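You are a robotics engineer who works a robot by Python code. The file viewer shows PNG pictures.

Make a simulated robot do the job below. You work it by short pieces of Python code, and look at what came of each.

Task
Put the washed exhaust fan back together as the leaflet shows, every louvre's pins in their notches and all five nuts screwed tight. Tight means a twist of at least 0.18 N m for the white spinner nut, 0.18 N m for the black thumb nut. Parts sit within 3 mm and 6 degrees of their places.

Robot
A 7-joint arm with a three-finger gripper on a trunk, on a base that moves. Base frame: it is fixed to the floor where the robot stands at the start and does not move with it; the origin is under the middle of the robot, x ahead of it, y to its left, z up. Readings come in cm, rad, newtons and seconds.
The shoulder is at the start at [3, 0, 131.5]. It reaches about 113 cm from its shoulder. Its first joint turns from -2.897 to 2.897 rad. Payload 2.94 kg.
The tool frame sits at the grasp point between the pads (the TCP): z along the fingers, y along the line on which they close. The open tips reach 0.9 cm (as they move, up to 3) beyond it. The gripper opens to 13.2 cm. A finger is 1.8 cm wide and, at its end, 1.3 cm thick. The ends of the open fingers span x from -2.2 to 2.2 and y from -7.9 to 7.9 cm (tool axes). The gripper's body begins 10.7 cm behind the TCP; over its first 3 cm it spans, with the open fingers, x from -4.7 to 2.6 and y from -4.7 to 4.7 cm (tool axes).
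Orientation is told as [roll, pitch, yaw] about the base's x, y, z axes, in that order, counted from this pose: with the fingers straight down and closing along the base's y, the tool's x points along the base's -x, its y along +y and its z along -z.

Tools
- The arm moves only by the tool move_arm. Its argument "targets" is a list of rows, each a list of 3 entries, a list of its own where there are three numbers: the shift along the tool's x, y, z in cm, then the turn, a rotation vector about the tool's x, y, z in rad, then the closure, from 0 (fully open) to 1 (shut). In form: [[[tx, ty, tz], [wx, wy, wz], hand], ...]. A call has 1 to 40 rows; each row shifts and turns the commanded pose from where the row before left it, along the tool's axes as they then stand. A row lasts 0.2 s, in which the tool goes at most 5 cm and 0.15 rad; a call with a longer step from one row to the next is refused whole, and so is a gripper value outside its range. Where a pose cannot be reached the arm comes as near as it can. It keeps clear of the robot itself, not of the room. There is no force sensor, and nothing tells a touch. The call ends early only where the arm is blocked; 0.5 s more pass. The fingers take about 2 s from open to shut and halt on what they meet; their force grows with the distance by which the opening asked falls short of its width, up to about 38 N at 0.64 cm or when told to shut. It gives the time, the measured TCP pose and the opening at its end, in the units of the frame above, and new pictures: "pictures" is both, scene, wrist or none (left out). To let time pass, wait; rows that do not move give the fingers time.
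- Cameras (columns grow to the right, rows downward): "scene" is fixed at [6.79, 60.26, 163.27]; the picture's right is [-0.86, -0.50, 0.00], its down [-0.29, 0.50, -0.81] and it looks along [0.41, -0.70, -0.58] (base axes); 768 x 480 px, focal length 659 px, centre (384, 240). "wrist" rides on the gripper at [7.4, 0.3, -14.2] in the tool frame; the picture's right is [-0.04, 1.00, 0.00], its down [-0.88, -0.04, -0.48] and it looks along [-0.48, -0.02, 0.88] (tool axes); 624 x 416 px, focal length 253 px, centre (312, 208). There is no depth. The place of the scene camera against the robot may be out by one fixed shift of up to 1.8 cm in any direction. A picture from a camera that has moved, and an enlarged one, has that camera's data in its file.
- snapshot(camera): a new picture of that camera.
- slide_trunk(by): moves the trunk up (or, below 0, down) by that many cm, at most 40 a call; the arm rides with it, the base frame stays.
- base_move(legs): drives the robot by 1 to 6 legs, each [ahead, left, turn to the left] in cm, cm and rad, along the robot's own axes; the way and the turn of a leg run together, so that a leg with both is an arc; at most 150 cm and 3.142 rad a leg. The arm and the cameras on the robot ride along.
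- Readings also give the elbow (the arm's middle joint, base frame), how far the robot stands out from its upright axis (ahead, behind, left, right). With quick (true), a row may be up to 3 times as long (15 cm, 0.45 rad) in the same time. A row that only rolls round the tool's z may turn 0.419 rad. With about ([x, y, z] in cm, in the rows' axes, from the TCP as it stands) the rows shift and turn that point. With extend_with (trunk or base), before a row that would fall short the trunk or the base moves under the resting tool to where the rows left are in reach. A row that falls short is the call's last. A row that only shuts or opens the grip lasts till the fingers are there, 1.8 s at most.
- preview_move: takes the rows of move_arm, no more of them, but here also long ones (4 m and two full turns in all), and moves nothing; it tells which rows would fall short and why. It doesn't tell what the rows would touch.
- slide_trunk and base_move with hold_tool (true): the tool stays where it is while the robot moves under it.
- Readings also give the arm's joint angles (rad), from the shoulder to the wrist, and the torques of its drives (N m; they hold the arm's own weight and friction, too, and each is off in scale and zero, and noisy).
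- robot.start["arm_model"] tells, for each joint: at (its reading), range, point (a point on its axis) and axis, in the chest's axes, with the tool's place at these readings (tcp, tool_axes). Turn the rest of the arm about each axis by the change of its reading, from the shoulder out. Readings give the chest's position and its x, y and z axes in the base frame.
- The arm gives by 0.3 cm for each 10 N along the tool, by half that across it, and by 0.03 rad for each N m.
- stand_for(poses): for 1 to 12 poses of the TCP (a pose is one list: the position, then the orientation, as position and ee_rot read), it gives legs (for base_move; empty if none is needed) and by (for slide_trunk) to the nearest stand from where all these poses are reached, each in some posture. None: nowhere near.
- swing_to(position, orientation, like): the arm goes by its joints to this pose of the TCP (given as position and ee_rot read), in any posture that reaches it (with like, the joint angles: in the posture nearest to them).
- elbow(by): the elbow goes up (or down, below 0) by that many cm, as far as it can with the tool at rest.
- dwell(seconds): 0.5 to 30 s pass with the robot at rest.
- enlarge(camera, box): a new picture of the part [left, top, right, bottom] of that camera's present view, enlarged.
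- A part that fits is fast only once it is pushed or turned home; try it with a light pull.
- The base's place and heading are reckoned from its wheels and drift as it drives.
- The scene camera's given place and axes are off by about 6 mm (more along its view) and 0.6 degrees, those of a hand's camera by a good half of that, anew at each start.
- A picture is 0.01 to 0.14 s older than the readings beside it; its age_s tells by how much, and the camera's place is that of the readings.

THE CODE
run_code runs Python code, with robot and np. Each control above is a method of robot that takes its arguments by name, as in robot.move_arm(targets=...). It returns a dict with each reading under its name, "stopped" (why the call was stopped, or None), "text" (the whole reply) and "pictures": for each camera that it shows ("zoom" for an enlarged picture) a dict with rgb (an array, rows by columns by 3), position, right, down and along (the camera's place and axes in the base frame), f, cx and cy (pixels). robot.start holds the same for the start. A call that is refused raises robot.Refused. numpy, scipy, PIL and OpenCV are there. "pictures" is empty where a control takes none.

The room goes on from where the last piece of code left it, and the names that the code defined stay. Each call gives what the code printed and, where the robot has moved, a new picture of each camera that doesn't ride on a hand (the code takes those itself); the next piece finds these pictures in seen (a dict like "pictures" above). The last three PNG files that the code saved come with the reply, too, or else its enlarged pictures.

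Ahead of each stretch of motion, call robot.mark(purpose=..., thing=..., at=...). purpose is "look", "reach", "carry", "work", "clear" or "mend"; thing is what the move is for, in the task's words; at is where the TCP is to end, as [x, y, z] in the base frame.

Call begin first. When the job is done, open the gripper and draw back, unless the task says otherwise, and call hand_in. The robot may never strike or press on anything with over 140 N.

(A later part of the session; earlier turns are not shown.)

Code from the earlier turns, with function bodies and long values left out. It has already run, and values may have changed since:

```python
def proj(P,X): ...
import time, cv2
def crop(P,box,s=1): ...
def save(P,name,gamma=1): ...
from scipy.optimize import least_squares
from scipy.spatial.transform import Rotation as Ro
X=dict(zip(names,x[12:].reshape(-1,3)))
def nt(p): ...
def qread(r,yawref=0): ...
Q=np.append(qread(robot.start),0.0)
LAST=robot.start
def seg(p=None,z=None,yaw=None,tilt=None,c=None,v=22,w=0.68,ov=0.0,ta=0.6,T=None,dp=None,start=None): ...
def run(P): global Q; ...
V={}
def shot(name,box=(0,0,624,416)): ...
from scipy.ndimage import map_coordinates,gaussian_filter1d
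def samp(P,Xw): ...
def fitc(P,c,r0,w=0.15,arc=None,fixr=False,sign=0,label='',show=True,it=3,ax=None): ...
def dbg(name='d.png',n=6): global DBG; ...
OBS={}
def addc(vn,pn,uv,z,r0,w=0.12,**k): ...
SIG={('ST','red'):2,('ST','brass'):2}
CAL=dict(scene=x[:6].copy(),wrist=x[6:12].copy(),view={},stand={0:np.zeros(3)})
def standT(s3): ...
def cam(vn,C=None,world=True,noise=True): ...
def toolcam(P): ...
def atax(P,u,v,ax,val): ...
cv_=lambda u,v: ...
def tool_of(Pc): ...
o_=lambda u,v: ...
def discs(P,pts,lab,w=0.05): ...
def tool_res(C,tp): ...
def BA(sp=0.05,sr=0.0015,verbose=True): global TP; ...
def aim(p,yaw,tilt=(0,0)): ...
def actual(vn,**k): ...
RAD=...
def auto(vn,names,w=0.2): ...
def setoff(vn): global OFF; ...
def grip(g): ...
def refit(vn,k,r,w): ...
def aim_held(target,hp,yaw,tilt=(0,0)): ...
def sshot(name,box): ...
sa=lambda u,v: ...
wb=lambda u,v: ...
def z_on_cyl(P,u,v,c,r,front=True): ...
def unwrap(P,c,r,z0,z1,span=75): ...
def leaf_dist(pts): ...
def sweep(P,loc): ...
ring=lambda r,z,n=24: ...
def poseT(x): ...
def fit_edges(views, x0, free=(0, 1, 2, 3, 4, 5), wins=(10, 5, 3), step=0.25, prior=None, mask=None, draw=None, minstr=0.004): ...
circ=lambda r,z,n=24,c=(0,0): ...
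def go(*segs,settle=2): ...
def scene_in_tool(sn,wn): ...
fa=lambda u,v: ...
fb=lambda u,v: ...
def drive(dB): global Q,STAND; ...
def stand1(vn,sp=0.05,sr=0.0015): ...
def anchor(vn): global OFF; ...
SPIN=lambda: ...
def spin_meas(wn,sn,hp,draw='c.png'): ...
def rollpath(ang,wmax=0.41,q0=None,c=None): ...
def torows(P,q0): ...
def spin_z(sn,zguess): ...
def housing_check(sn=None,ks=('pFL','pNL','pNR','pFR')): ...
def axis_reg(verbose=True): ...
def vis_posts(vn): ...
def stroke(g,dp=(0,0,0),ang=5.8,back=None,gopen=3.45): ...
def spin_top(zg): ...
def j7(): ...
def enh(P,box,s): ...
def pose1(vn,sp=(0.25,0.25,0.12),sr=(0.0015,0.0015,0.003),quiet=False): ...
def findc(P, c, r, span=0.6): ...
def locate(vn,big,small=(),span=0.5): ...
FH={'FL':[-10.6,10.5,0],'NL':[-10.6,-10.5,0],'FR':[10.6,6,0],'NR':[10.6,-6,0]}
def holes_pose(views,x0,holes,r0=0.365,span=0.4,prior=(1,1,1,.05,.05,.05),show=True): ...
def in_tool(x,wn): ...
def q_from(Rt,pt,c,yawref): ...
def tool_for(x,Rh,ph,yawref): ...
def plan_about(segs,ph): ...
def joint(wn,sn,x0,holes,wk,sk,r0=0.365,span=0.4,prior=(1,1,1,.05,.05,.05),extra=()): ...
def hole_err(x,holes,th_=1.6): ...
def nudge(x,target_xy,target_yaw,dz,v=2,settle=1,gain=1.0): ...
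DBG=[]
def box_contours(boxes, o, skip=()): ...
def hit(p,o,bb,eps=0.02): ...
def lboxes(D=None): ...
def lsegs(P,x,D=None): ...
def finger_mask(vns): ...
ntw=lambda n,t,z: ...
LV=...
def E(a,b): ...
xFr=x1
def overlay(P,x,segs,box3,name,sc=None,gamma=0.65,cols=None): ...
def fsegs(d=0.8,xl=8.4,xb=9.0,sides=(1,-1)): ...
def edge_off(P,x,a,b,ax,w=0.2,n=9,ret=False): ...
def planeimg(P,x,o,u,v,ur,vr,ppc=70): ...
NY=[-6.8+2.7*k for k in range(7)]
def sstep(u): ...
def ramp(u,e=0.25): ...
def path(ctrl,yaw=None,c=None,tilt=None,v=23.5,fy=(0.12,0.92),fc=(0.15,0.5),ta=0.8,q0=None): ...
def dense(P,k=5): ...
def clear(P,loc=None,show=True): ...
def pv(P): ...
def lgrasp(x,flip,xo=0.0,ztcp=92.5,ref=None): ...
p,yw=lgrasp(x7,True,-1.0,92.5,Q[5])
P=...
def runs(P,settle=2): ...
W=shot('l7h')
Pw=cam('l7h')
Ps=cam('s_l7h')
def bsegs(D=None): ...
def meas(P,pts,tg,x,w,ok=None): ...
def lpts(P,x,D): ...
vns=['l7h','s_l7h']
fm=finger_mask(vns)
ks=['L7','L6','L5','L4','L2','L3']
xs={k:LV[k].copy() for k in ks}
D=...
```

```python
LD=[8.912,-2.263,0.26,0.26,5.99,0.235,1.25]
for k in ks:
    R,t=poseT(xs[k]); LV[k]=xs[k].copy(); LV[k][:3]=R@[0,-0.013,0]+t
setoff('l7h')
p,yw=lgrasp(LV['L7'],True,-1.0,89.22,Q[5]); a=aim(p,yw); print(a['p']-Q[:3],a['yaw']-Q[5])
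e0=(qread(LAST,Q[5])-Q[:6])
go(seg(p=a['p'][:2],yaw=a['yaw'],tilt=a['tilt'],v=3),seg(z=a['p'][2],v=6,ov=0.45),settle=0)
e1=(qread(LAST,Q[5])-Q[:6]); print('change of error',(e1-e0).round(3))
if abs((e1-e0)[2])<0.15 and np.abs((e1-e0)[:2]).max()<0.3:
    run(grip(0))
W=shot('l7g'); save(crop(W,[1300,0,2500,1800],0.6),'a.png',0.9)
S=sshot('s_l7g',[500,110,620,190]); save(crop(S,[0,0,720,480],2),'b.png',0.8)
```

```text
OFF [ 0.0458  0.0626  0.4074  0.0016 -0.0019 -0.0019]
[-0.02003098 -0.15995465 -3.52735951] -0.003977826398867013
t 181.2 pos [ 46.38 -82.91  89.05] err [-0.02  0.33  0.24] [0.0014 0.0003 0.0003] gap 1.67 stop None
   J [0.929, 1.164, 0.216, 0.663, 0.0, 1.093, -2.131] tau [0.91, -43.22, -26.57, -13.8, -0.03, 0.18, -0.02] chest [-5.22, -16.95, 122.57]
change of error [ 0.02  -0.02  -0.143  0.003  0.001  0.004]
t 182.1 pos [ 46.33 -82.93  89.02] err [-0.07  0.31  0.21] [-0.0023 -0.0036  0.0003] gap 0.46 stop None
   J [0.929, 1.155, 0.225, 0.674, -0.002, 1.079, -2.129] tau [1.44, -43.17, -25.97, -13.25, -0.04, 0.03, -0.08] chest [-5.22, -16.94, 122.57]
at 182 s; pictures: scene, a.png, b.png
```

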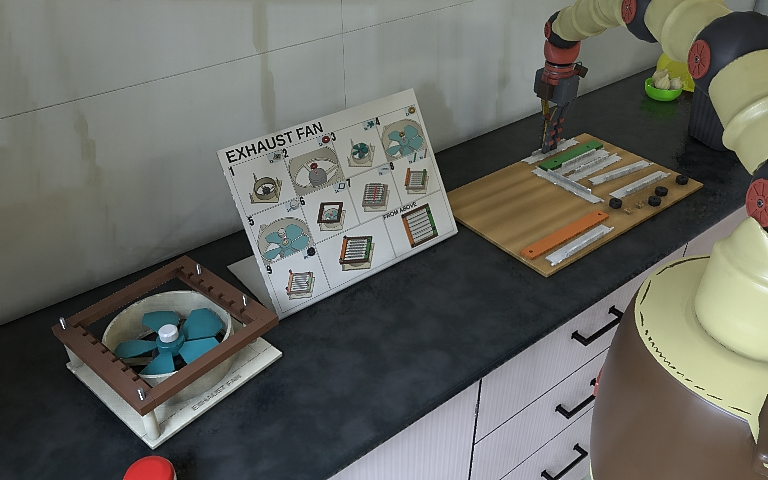

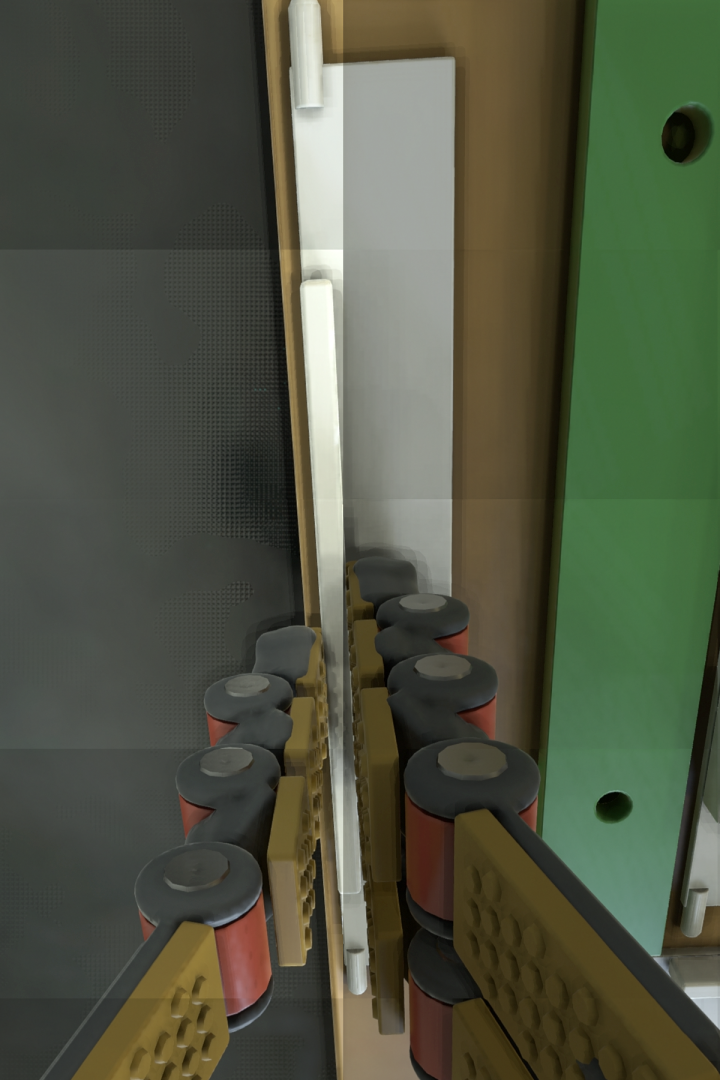

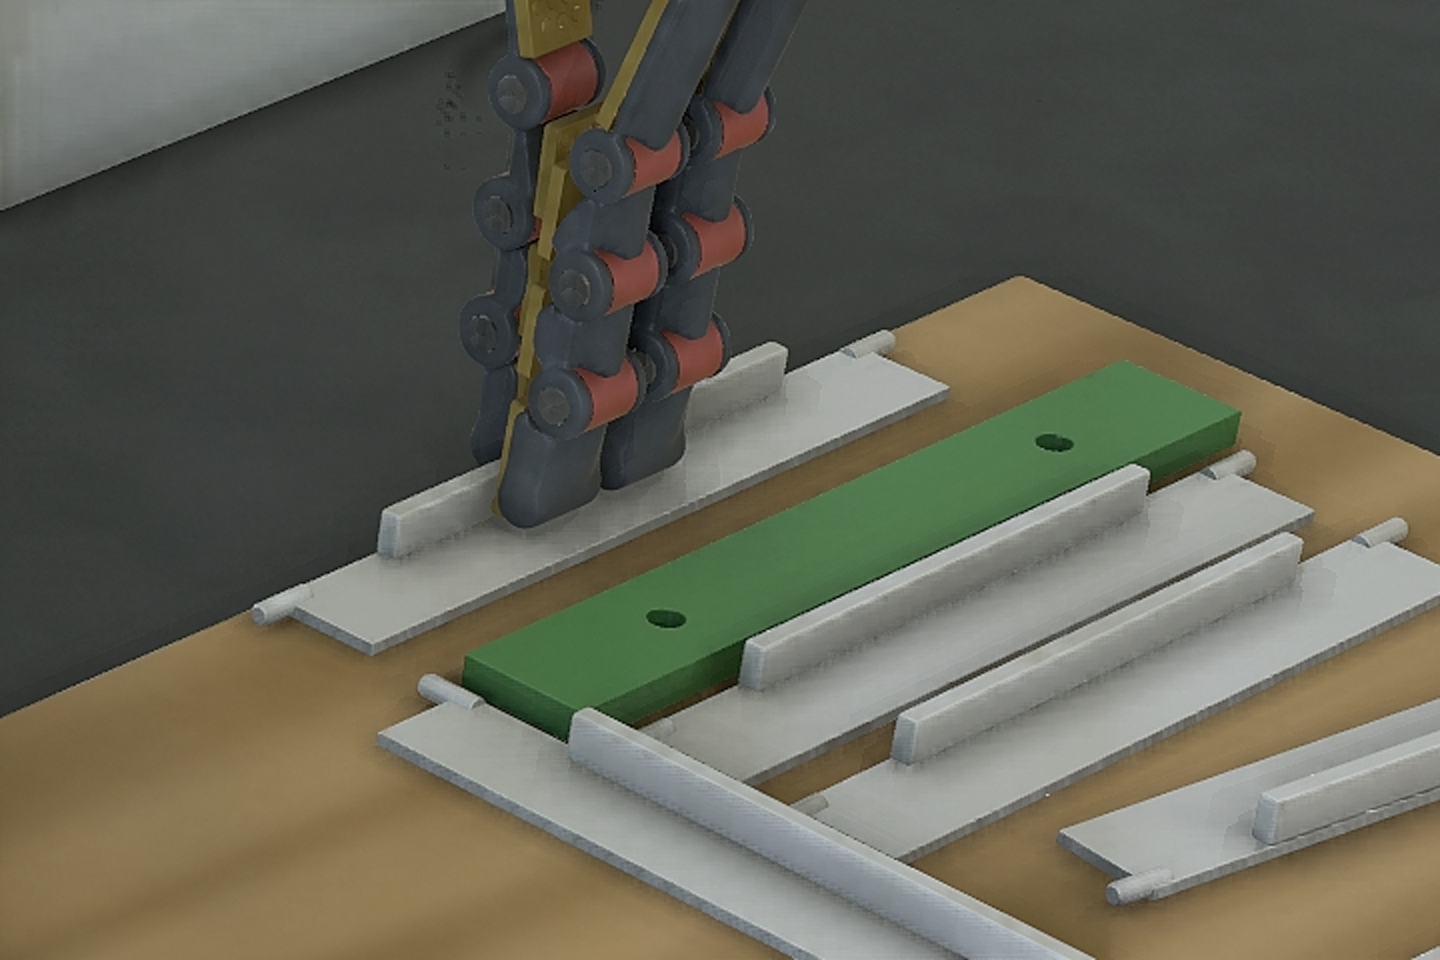

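```python
DBG.clear(); locate('l7g',['gr1','gr2','nutD','or1'],[],0.4)
def lfit(wn,sn,x0,free=(0,1,2,3,4,5),draw=None,prior=(0.5,0.5,0.1,0.03,0.03,0.05),wins=(10,5,3),mask2=None):
    vns=[wn]+([sn] if sn else []); fm=finger_mask(vns); fm2=scene_mask(wn)
    def m(vi,Xw,uv):
        ok=fm(vi,Xw,uv) if vi==0 else fm2(Xw,cam(sn)['position'])
        return ok if mask2 is None else ok&mask2(vi,Xw,uv)
    return fit_edges([(cam(v),lsegs(cam(v),x0)) for v in vns],x0,free=free,wins=wins,mask=m,draw=draw,prior=np.array(prior))
def scene_mask(wn):
    pt,Rt=tool_of(cam(wn)); g=V[wn]['read']['finger_gap']/2
    def m(Xw,o):
        q=(Xw-pt)@Rt; o_=(o-pt)@Rt; ok=np.ones(len(q),bool)
        for z in np.r_[np.arange(-30,-10,0.5),np.arange(-10,3.1,0.2)]:
            s_=(z-o_[2])/(q[:,2]-o_[2]); w=o_+s_[:,None]*(q-o_)
            if z<-10: blk=((np.abs(w[:,1])<5.5)&(np.abs(w[:,0])<5.5))|((w[:,0]>0)&(w[:,0]<11)&(np.abs(w[:,1])<2.5)&(z>-20))
            else:
                yo=g+(2.3 if z<1 else 1.5)+max(0,-5-z)/6*2.2
                blk=((w[:,1]>g-0.1)&(w[:,1]<yo)&(np.abs(w[:,0])<2.55))|((-w[:,1]>g-0.1)&(-w[:,1]<yo)&(np.abs(w[:,0])<1.3))
            ok&=~(blk&(s_<1))
        return ok
    return m
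xg=lfit('l7g','s_l7g',LV['L7'],draw=['a.png','b.png'])
Rh,ph=in_tool(xg,'l7g'); print(ph.round(3),Rh.round(4),actual('l7g').round(3))
```

```text
l7g noise [ 0.1925 -0.1736  0.0989 -0.0018  0.0044 -0.001 ] res {'gr1': 0.6, 'gr2': 0.5, 'nutD': 30.5, 'or1': 9.1}
off [ 0.0349  0.0902  0.2038 -0.0021  0.0039  0.0032]
fit [ 46.052 -84.102  85.865] [0.0122 0.0368] -111.4 med 0.54 n 183
[ 1.012 -0.001  3.158] [[ 1.      0.0004  0.0036]
 [ 0.0005 -0.9994 -0.0346]
 [ 0.0036  0.0346 -0.9994]] [ 46.438 -83.147  89.016  -0.004   0.006   1.198]
at 182 s; pictures: a.png, b.png
```

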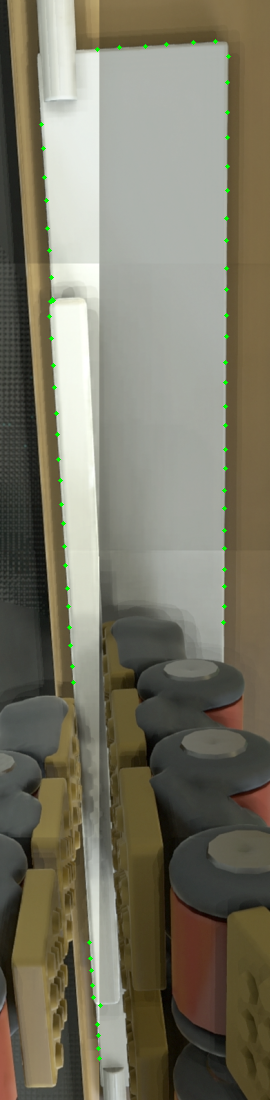

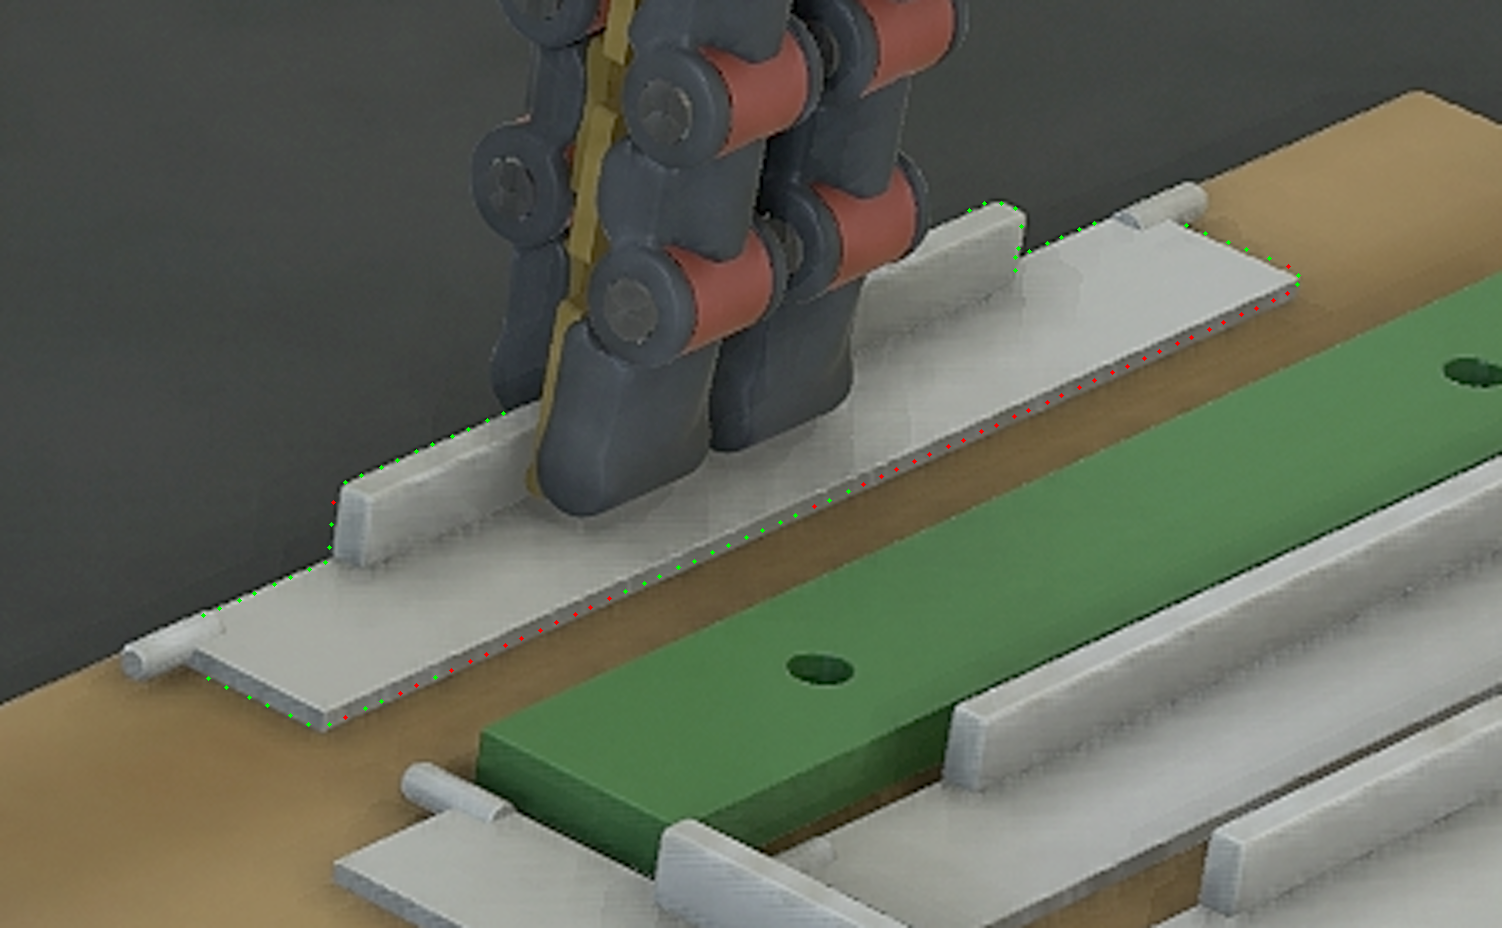

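```python
def locate2(vn,big,small=(),init=None,span=0.3,thr=3.0):
    for k in [k for k in OBS if k[0]==vn]: OBS.pop(k)
    CAL['view'][vn]=np.zeros(6) if init is None else CAL['view'][init].copy()
    for it in range(2):
        P=cam(vn)
        for k in big:
            uv=proj(P,X[k])
            if not(25<uv[0]<P['rgb'].shape[1]-25 and 25<uv[1]<P['rgb'].shape[0]-25): continue
            c=findc(P,X[k],RAD[k],span if it==0 else 0.1); c,r_,e=fitc(P,c,RAD[k],0.06,label=vn+' '+k,show=it==1); OBS[(vn,k)]=proj(P,c); SIG[(vn,k)]=0.8
        pose1(vn,quiet=True)
    P=cam(vn)
    for k in small:
        c,r_,e=fitc(P,X[k],0.2,0.05,fixr=True,it=2,label=vn+' '+k); OBS[(vn,k)]=proj(P,c)
    pose1(vn,quiet=True)
    for k in [k for k in OBS if k[0]==vn]:
        if np.linalg.norm(proj(cam(vn),X[k[1]])-OBS[k])>thr: print('dropped',k); OBS.pop(k)
    pose1(vn); print('off',(actual(vn)-V[vn]['Q'][:6]).round(4))
def lsegs(P,x,D=None):
    R,t=poseT(x); o=R.T@(P['position']-t); B=lboxes(D); Lp,ya,yb,tp_,Lr,wr,hr=LD if D is None else D
    S_=[s_ for s_ in box_contours(B,o,skip=[(1,'bottom')]) if max(s_[0][2],s_[1][2])>0.5]
    for a,b in [([-Lp,ya,tp_],[Lp,ya,tp_]),([-Lp+0.6,yb,tp_],[-Lr-0.1,yb,tp_]),([Lr+0.1,yb,tp_],[Lp-0.6,yb,tp_]),([-Lp,ya,tp_],[-Lp,-0.35,tp_]),([Lp,ya,tp_],[Lp,-0.35,tp_])]:
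        a=np.array(a,float);b=np.array(b,float); n=max(1,int(np.linalg.norm(b-a)/(0.6 if a[0]!=b[0] else 0.15)))
        for i in range(n):
            s0=a+(b-a)*i/n; s1=a+(b-a)*(i+1)/n
            if not any(hit((s0+s1)/2,o,bb) for bb in B[1:]): S_.append((s0,s1))
    return S_
DBG.clear(); locate2('l7g',['gr1','gr2','nutD','or1'],init='l7h'); dbg()
xg=lfit('l7g','s_l7g',LV['L7'],draw=['a.png','b.png'])
Rh,ph=in_tool(xg,'l7g'); print(ph.round(3),Rh.round(4),actual('l7g').round(3))
```

```text
l7g noise [ 0.0791 -0.1822  0.0791 -0.0014 -0.0015 -0.002 ] res {'gr1': 0.8, 'gr2': 0.4, 'or1': 0.3}
off [ 0.0129  0.0851  0.2051 -0.0016 -0.002   0.0022]
fit [ 46.049 -84.113  85.862] [0.0029 0.0052] -111.46 med 0.26 n 230
[ 1.019 -0.004  3.158] [[ 1.      0.0007  0.0038]
 [ 0.0007 -1.     -0.0072]
 [ 0.0038  0.0072 -1.    ]] [ 46.416 -83.152  89.018  -0.003  -0.      1.197]
at 182 s; pictures: d.png, a.png, b.png
```

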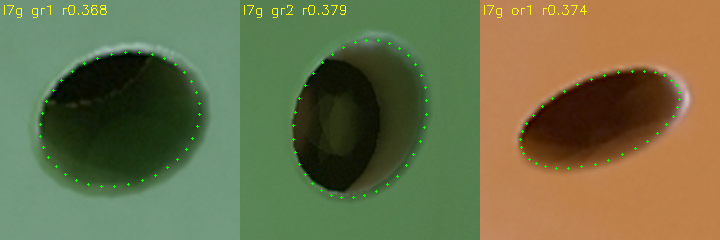

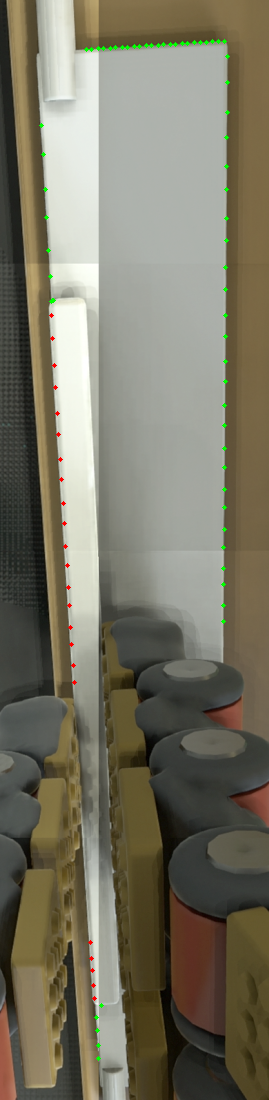

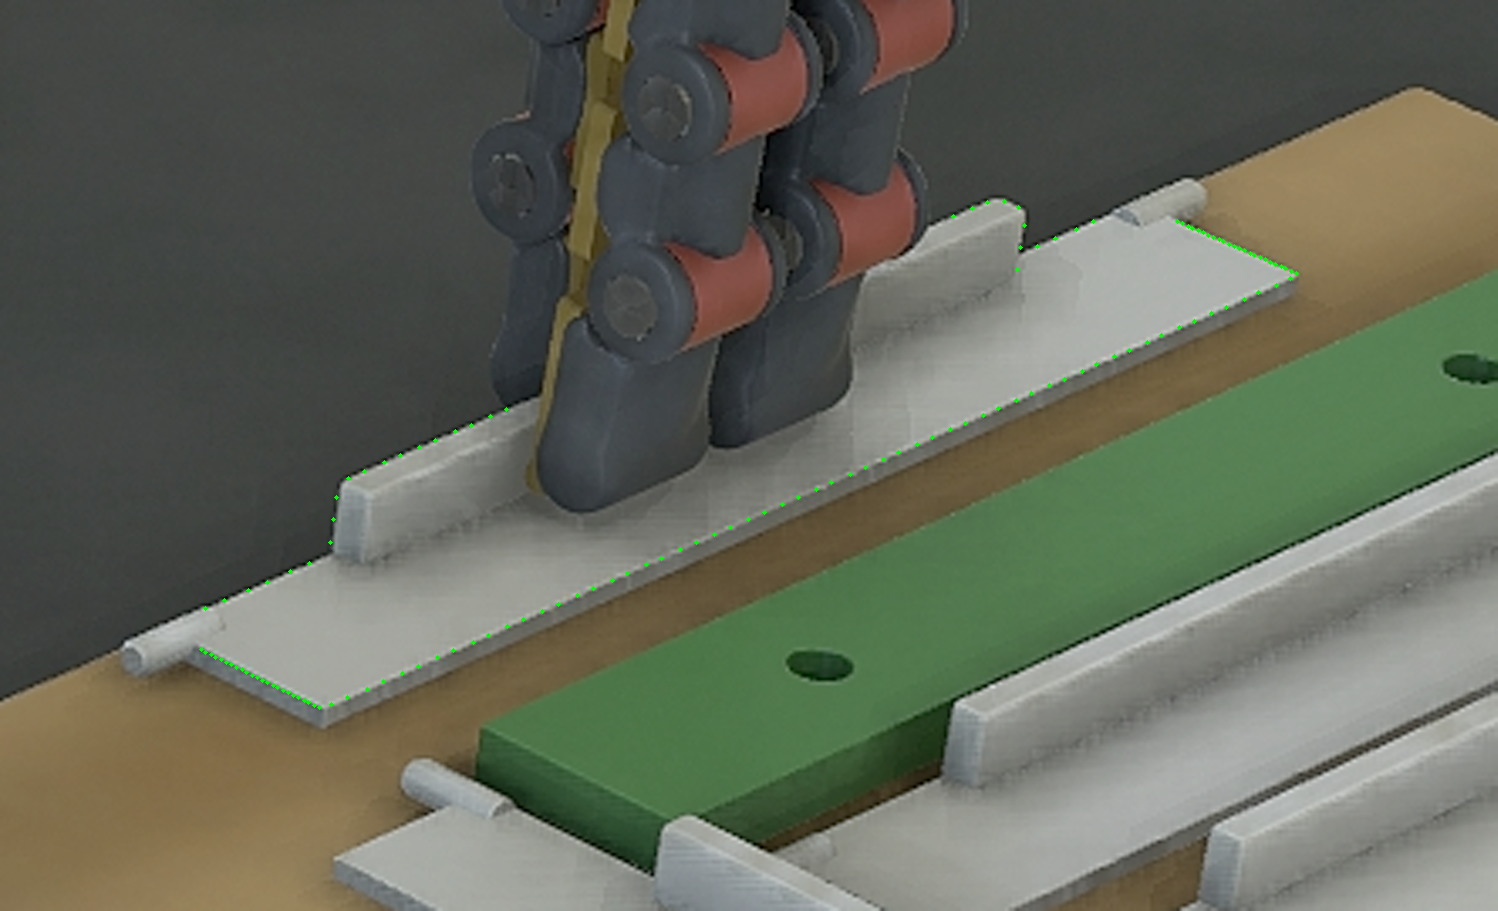

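```python
def slot(k,h=0.0):
    R,t=poseT(xFr); c=R@[0,NY[k],-0.8]+t; return np.array([c[0],c[1],c[2]+h,0,0,xFr[5]])
def lloc(Rh,ph):
    g=np.array([[x,y,z] for x in np.linspace(-8.9,8.9,37) for y in(-2.25,-1.5,-0.75,0.25) for z in(0,)]+[[x,0,0] for x in(-9.7,-9.3,9.3,9.7)]); return g@Rh.T+ph
def carry_path(qt,off,q_mid=None,zc=None,n_mid=54.5,up=5.0,dn=5.0,**k):
    q=Q[:3]; pe=qt[:3]-off[:3]; n0,t0,_=nt(q); n1,t1,_=nt(pe); zc=zc or pe[2]+3.2
    C=[q+[0,0,up*0.6],q+ntw(0,0,up*1.3),ntw(min(n0,n_mid+0.45*(n0-n_mid)),t0+0.35*(-20-t0)+4,0.5*(q[2]+up+zc)),ntw(n_mid,-20,zc-0.5),ntw(n_mid,min(20,t1-14),zc+0.3),pe+[0,0,dn],pe+[0,0,dn*0.5],pe]
    return path(C,yaw=qt[5]-off[5],tilt=qt[3:5]-off[3:5],**k)
OFFH=np.array([0.12,0.0,-0.1,-0.001,0.003,-0.001])
qt=tool_for(slot(0,1.6),Rh,ph,Q[5]); print(qt.round(3),nt(qt[:3]))
OFF=OFFH.copy(); P=carry_path(qt,OFFH); clear(P,lloc(Rh,ph)); pv(P)
```

```text
[67.152 15.837 97.676 -0.005 -0.006  1.39   1.   ] [57.02 38.85 97.68]
28 rows; leaflet 6.43 studs {'sFL': 16.51, 'sNL': 2.04, 'sFR': 12.32, 'sNR': 0.81}
[[73.2, -61.1, 89.0, 68.5], [72.6, -60.2, 93.4, 68.5], [68.6, -52.8, 96.1, 68.6], [64.4, -44.6, 97.2, 69.6], [60.7, -36.1, 98.3, 70.8], [57.9, -27.3, 99.3, 72.0], [56.1, -18.3, 100.0, 73.2], [55.1, -9.0, 100.5, 74.3], [54.7, 0.2, 100.9, 75.5], [54.7, 9.5, 101.1, 76.7], [55.0, 18.8, 101.5, 77.9], [55.6, 28.0, 101.9, 79.0], [56.7, 36.9, 101.7, 79.7], [56.9, 38.8, 98.0, 79.7]]
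every row is in reach
at 182 s; pictures: scene
```

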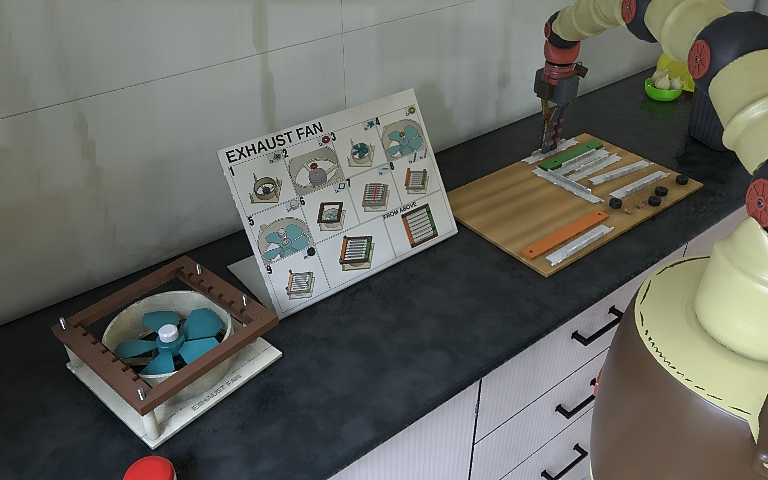

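```python
P=carry_path(qt,OFFH,ta=1.2); clear(P,lloc(Rh,ph),show=False)
robot.mark(purpose='carry',thing='louvre',at=[float(qt[0]),float(qt[1]),float(qt[2]-1.6)])
runs(P)
W=shot('l7p'); save(crop(W,[0,0,3744,2496],0.4),'a.png',0.8)
S=sshot('s_l7p',[30,235,286,420]); save(S,'b.png',0.8)
```

```text
30 rows; leaflet 6.43 studs {'sFL': 16.51, 'sNL': 2.04, 'sFR': 12.32, 'sNR': 0.81}
t 189.3 pos [67.25 16.04 97.73] err [ 0.22  0.2  -0.05] [-0.0046 -0.0042 -0.0009] gap 0.46 stop None
   J [-0.447, 0.822, 0.342, 0.948, -0.016, 1.014, -0.944] tau [1.06, -39.48, -25.12, -14.21, -0.1, 0.27, 0.01] chest [-5.02, -16.02, 122.53]
at 189 s; pictures: scene, a.png, b.png
```

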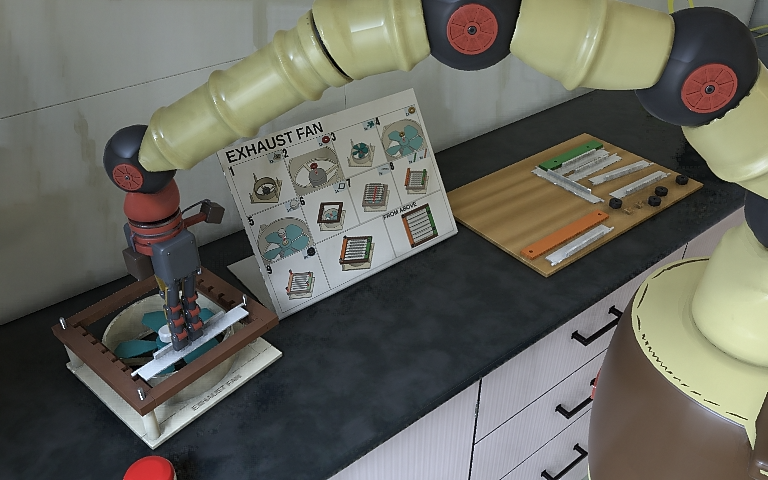

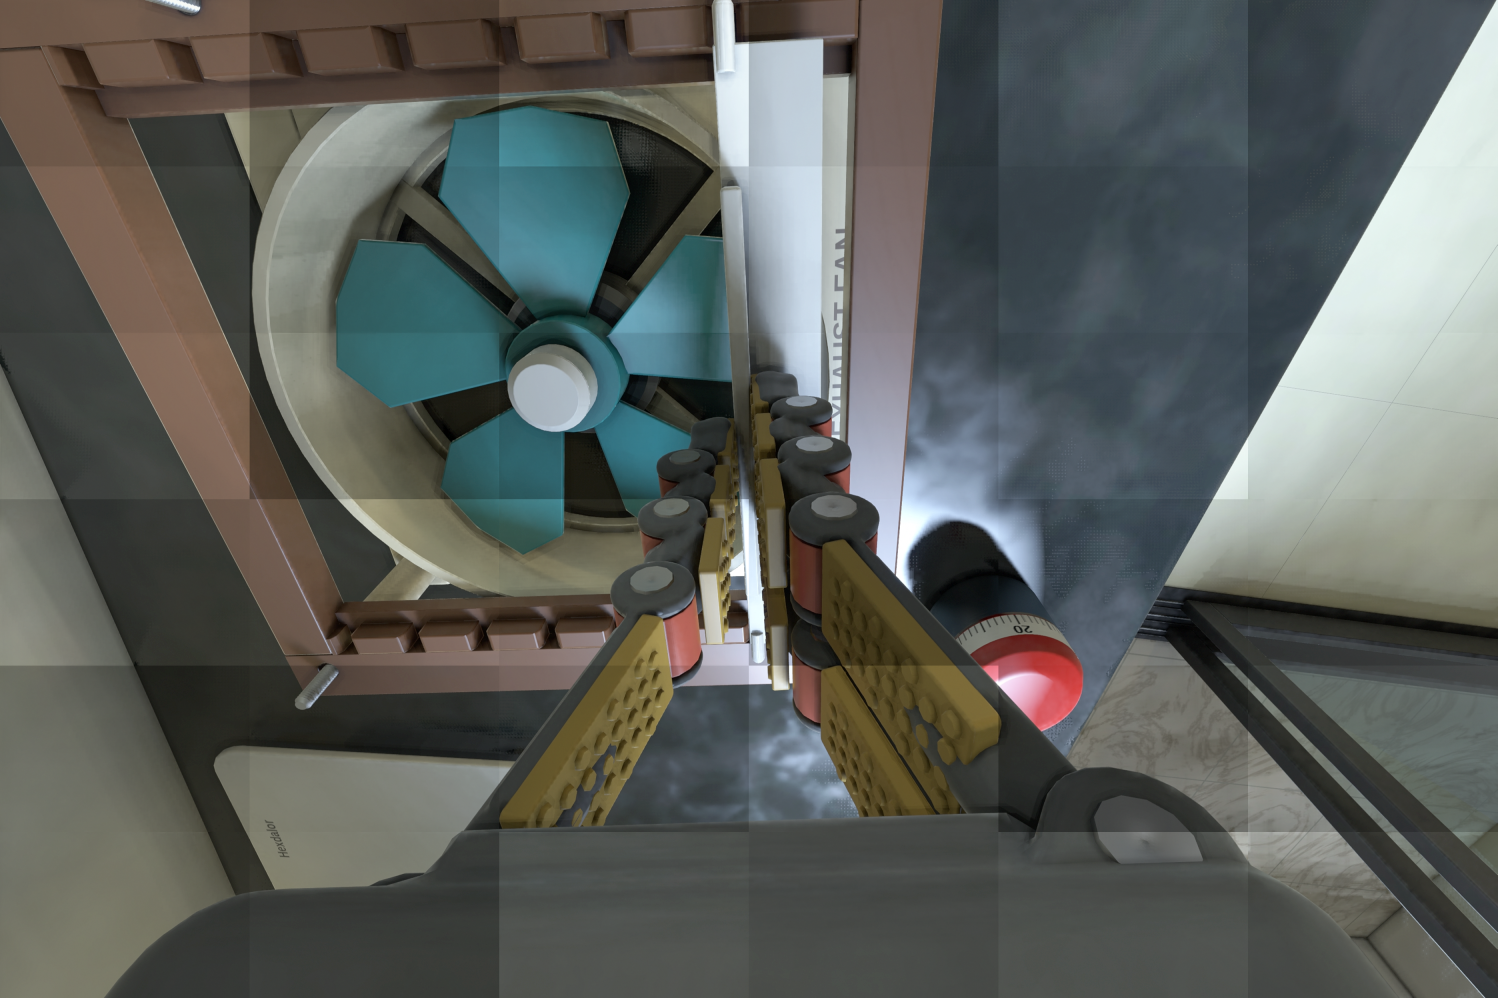

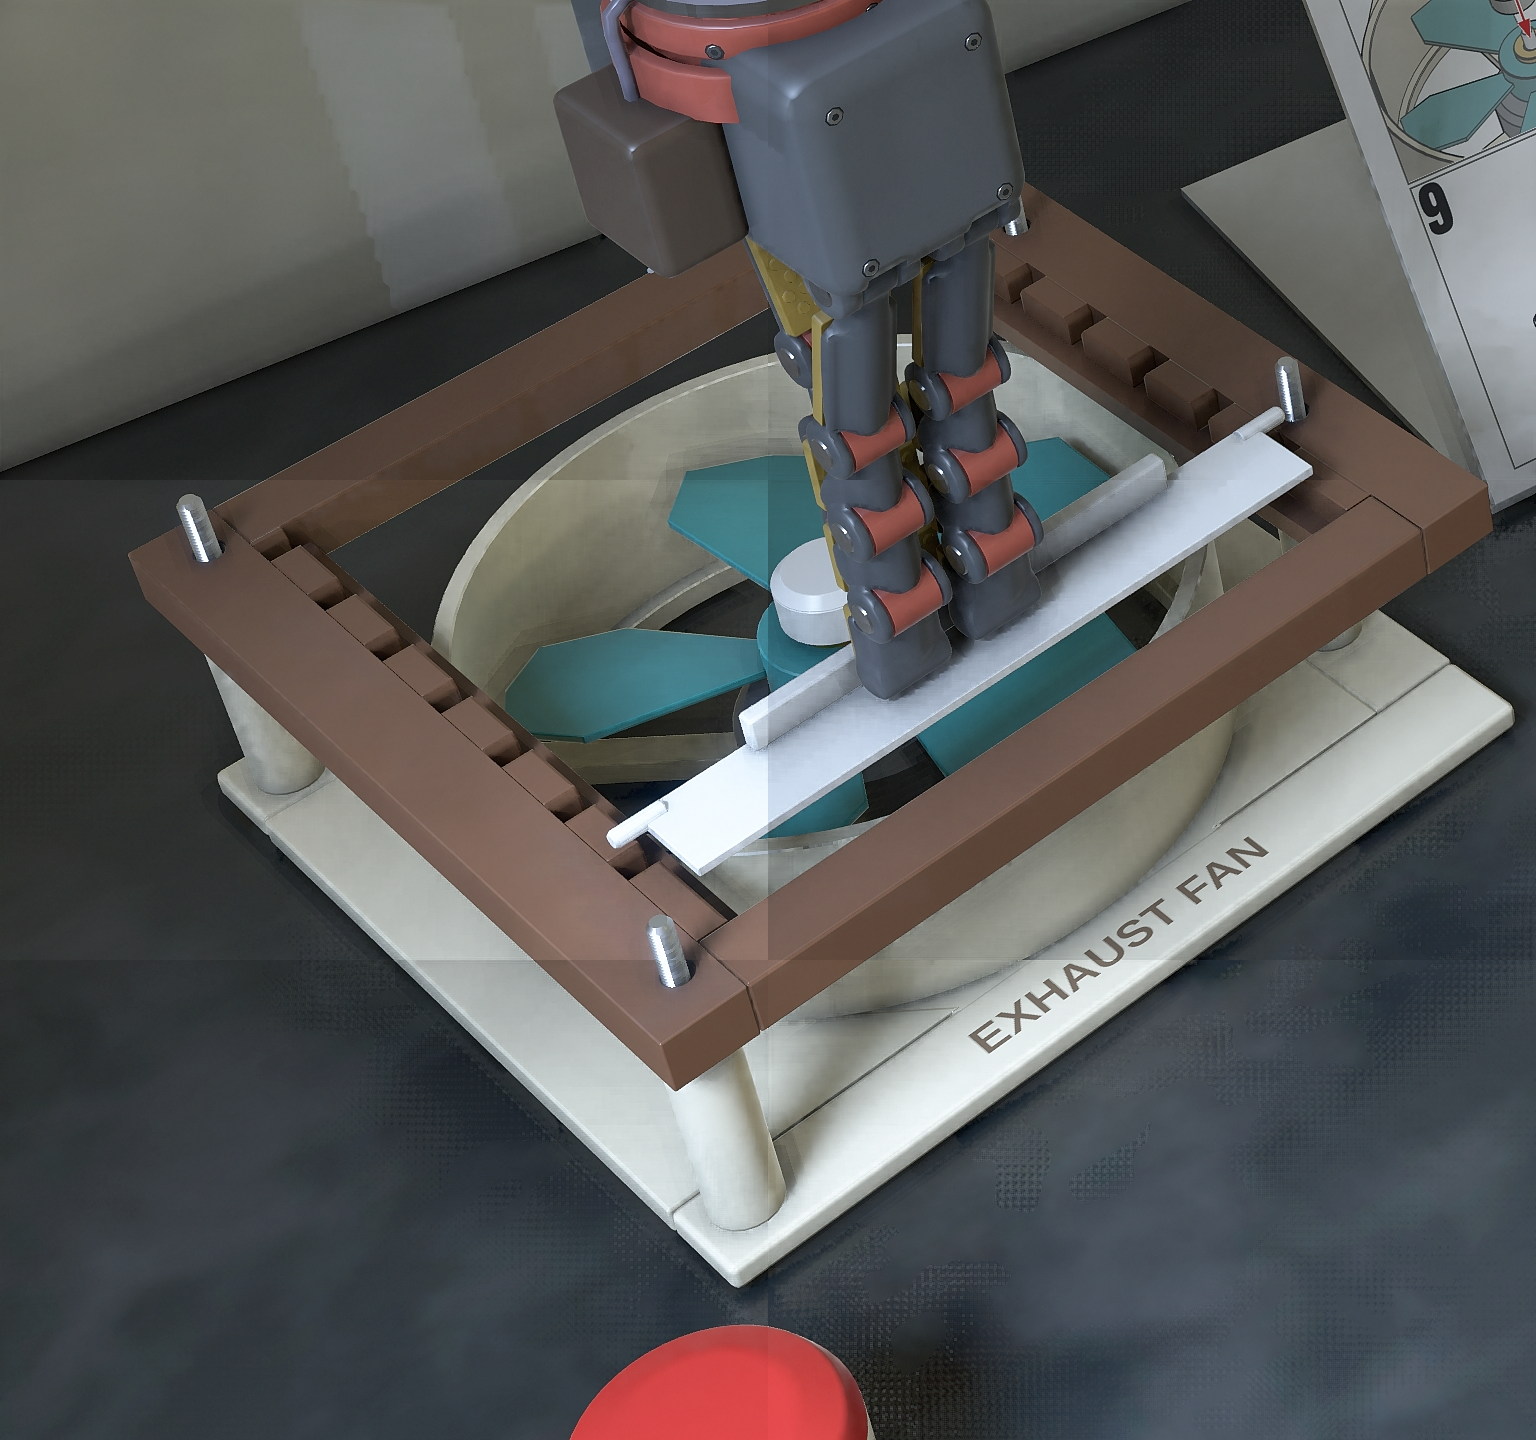

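```python
def fboxes():
    B=[([-12,-12,-1.5],[-9.8,12,0]),([9.8,-12,-1.5],[12,12,0]),([-9.8,-12,-1.5],[9.8,-10,0]),([-9.8,10,-1.5],[9.8,12,0]),([-9.8,-10,-1.5],[-8.4,10,-0.8]),([8.4,-10,-1.5],[9.8,10,-0.8])]
    ed=[-10]+[v for y in NY for v in (y-0.28,y+0.28)]+[10]
    for a,b in zip(ed[::2],ed[1::2]): B+=[([-9.8,a,-0.8],[-9,b,0]),([9,a,-0.8],[9.8,b,0])]
    return B
def occl(Xw,o,objs,m=0.12):
    ok=np.ones(len(Xw),bool)
    for x,boxes in objs:
        R,t=poseT(x); q=(Xw-t)@R; oo=(o-t)@R; d=oo-q; d[np.abs(d)<1e-9]=1e-9
        for lo,hi in boxes:
            t0=(np.array(lo)-m-q)/d; t1=(np.array(hi)+m-q)/d; a=np.minimum(t0,t1).max(1); b=np.maximum(t0,t1).min(1); ok&=~((a<b)&(b>0)&(a<1))
    return ok
def fpts(P):
    R,t=poseT(xFr); o=R.T@(P['position']-t); B=fboxes(); S=[]
    for a,b in box_contours(B[:6],o):
        m=(a+b)/2; d=np.abs(b-a)
        if d[2]>0: continue
        if d[0]>0 and not(abs(abs(m[1])-12)<1e-6 or (abs(abs(m[1])-10)<1e-6 and abs(m[0])<8.2)): continue
        if d[1]>0 and not(abs(abs(m[0])-12)<1e-6 or (abs(abs(m[0])-8.4)<1e-6 and abs(m[1])<9.6)): continue
        if not any(hit(m+0.01*(o-m)/np.linalg.norm(o-m),o,bb) for bb in B[6:]): S.append((a,b))
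    for y0,y1 in zip([-10.3]+NY[:-1],NY):
        for s_ in(-1,1):
            if abs(o[0]-9*s_)>5: S+= [(np.array([9.*s_,y0+0.6,0]),np.array([9.*s_,y1-0.6,0]))]
    pts=[];tg=[]
    for a,b in S:
        L=np.linalg.norm(b-a); n=max(2,int(L/0.25))
        for s_ in (np.arange(n)+.5)/n: pts.append(a+s_*(b-a)); tg.append((b-a)/L)
    return np.array(pts),np.array(tg)
PLACED=[]
STUDB=[([h[0]-0.3,h[1]-0.3,0],[h[0]+0.3,h[1]+0.3,1.85]) for h in FH.values()]
def floc(vn,init=None,objs=(),draw=None,wins=(22,10,5,3),pts_k=()):
    CAL['view'][vn]=np.zeros(6) if init is None else CAL['view'][init].copy(); fm=finger_mask([vn]); R,t=poseT(xFr); pts,tg=fpts(cam(vn)); Xw=pts@R.T+t
    for w in wins:
        P=cam(vn); q,nn,wt,uv=meas(P,pts,tg,xFr,w); ob=[(o_[0]() if callable(o_[0]) else o_[0],o_[1]) for o_ in objs]
        wt=wt*finger_mask([vn])(0,Xw,uv)*occl(Xw,P['position'],ob+PLACED+[(xFr,STUDB)]); ok=wt>0; ex=[]
        if w<=10:
            for k in pts_k:
                c,r_,e=fitc(P,X[k],RAD[k] if RAD[k]>0.25 else 0.2,0.06,fixr=RAD[k]<0.25,it=2,label=k,show=w==wins[-1]); ex.append((X[k],proj(P,c)))
        def f(e):
            CAL['view'][vn]=e; Pc=cam(vn); return np.concatenate([((proj(Pc,Xw[ok])-q[ok])*nn[ok]).sum(1)*wt[ok],3*e/[.25,.25,.2,.002,.002,.003]]+[2*(proj(Pc,a)-b) for a,b in ex])
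        s=least_squares(f,CAL['view'][vn],loss='cauchy',f_scale=max(0.9,w/5),x_scale=[1,1,1,.05,.05,.05]); f(s.x)
    print(vn,'view',s.x.round(4),'med',np.median(np.abs(s.fun)).round(2),'n',ok.sum(),'off',(actual(vn)-V[vn]['Q'][:6]).round(4))
    if draw:
        P=cam(vn); uv=proj(P,Xw[ok]); l,tp_=np.maximum(uv.min(0)-60,0); r_,b=uv.max(0)+60; sc=min(1500/(r_-l),1100/(b-tp_),4); C=crop(P,[l,tp_,r_,b],sc); im=(255*(C['rgb']/255.)**0.75).astype(np.uint8)
        for u,e_ in zip(proj(C,Xw[ok]),np.abs(((uv-q[ok])*nn[ok]).sum(1))): cv2.circle(im,(int(u[0]),int(u[1])),2,(0,255,0) if e_<1.5 else (255,0,0),-1)
        save(im,draw)
def held(vn,Rh,ph):
    pt,Rt=tool_of(cam(vn)); R=Rt@Rh; yaw=np.arctan2(R[1,0],R[0,0]); rv=Ro.from_matrix(R@Ro.from_rotvec([0,0,-yaw]).as_matrix()).as_rotvec()
    return np.r_[pt+Rt@ph,rv[:2],yaw+rv[2]]
def lerr(x,k):
    R,t=poseT(x); Rf,tf=poseT(xFr)
    for nm,p in [('left pin',[-9.4,0,0]),('right pin',[9.4,0,0]),('plate edge',[0,-2.25,0])]:
        print('  ',nm,(Rf.T@(R@p+t-tf)-np.array(p)-[0,NY[k],-0.8]).round(3))
floc('l7p',init='fr_rel',objs=[(lambda:held('l7p',Rh,ph),lboxes())],draw='a.png',pts_k=['spinT'])
x0=held('l7p',Rh,ph); lerr(x0,0)
x=lfit('l7p','s_l7p',x0,draw=['b.png','c.png']); lerr(x,0); print(in_tool(x,'l7p'))
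```

```text
l7p view [ 0.0866  0.0297 -0.0122 -0.0037  0.0017 -0.0012] med 0.27 n 310 off [ 0.0925  0.0634 -0.0493 -0.0053  0.0003  0.0006]
   left pin [-0.044 -0.039  1.631]
   right pin [-0.044 -0.01   1.679]
   plate edge [-0.04  -0.025  1.649]
fit [66.961 14.822 94.222] [-0.0053  0.0334] -100.5 med 0.59 n 225
   left pin [ 0.004 -0.017  1.206]
   right pin [ 0.003 -0.046  1.395]
   plate edge [-0.001 -0.03   1.374]
(array([[ 0.99998617,  0.00384308, -0.00359044],
       [ 0.00368678, -0.99908678, -0.04256775],
       [-0.00375075,  0.04255392, -0.99908713]]), array([1.06351268, 0.00606105, 3.51289485]))
at 189 s; pictures: a.png, b.png, c.png
```

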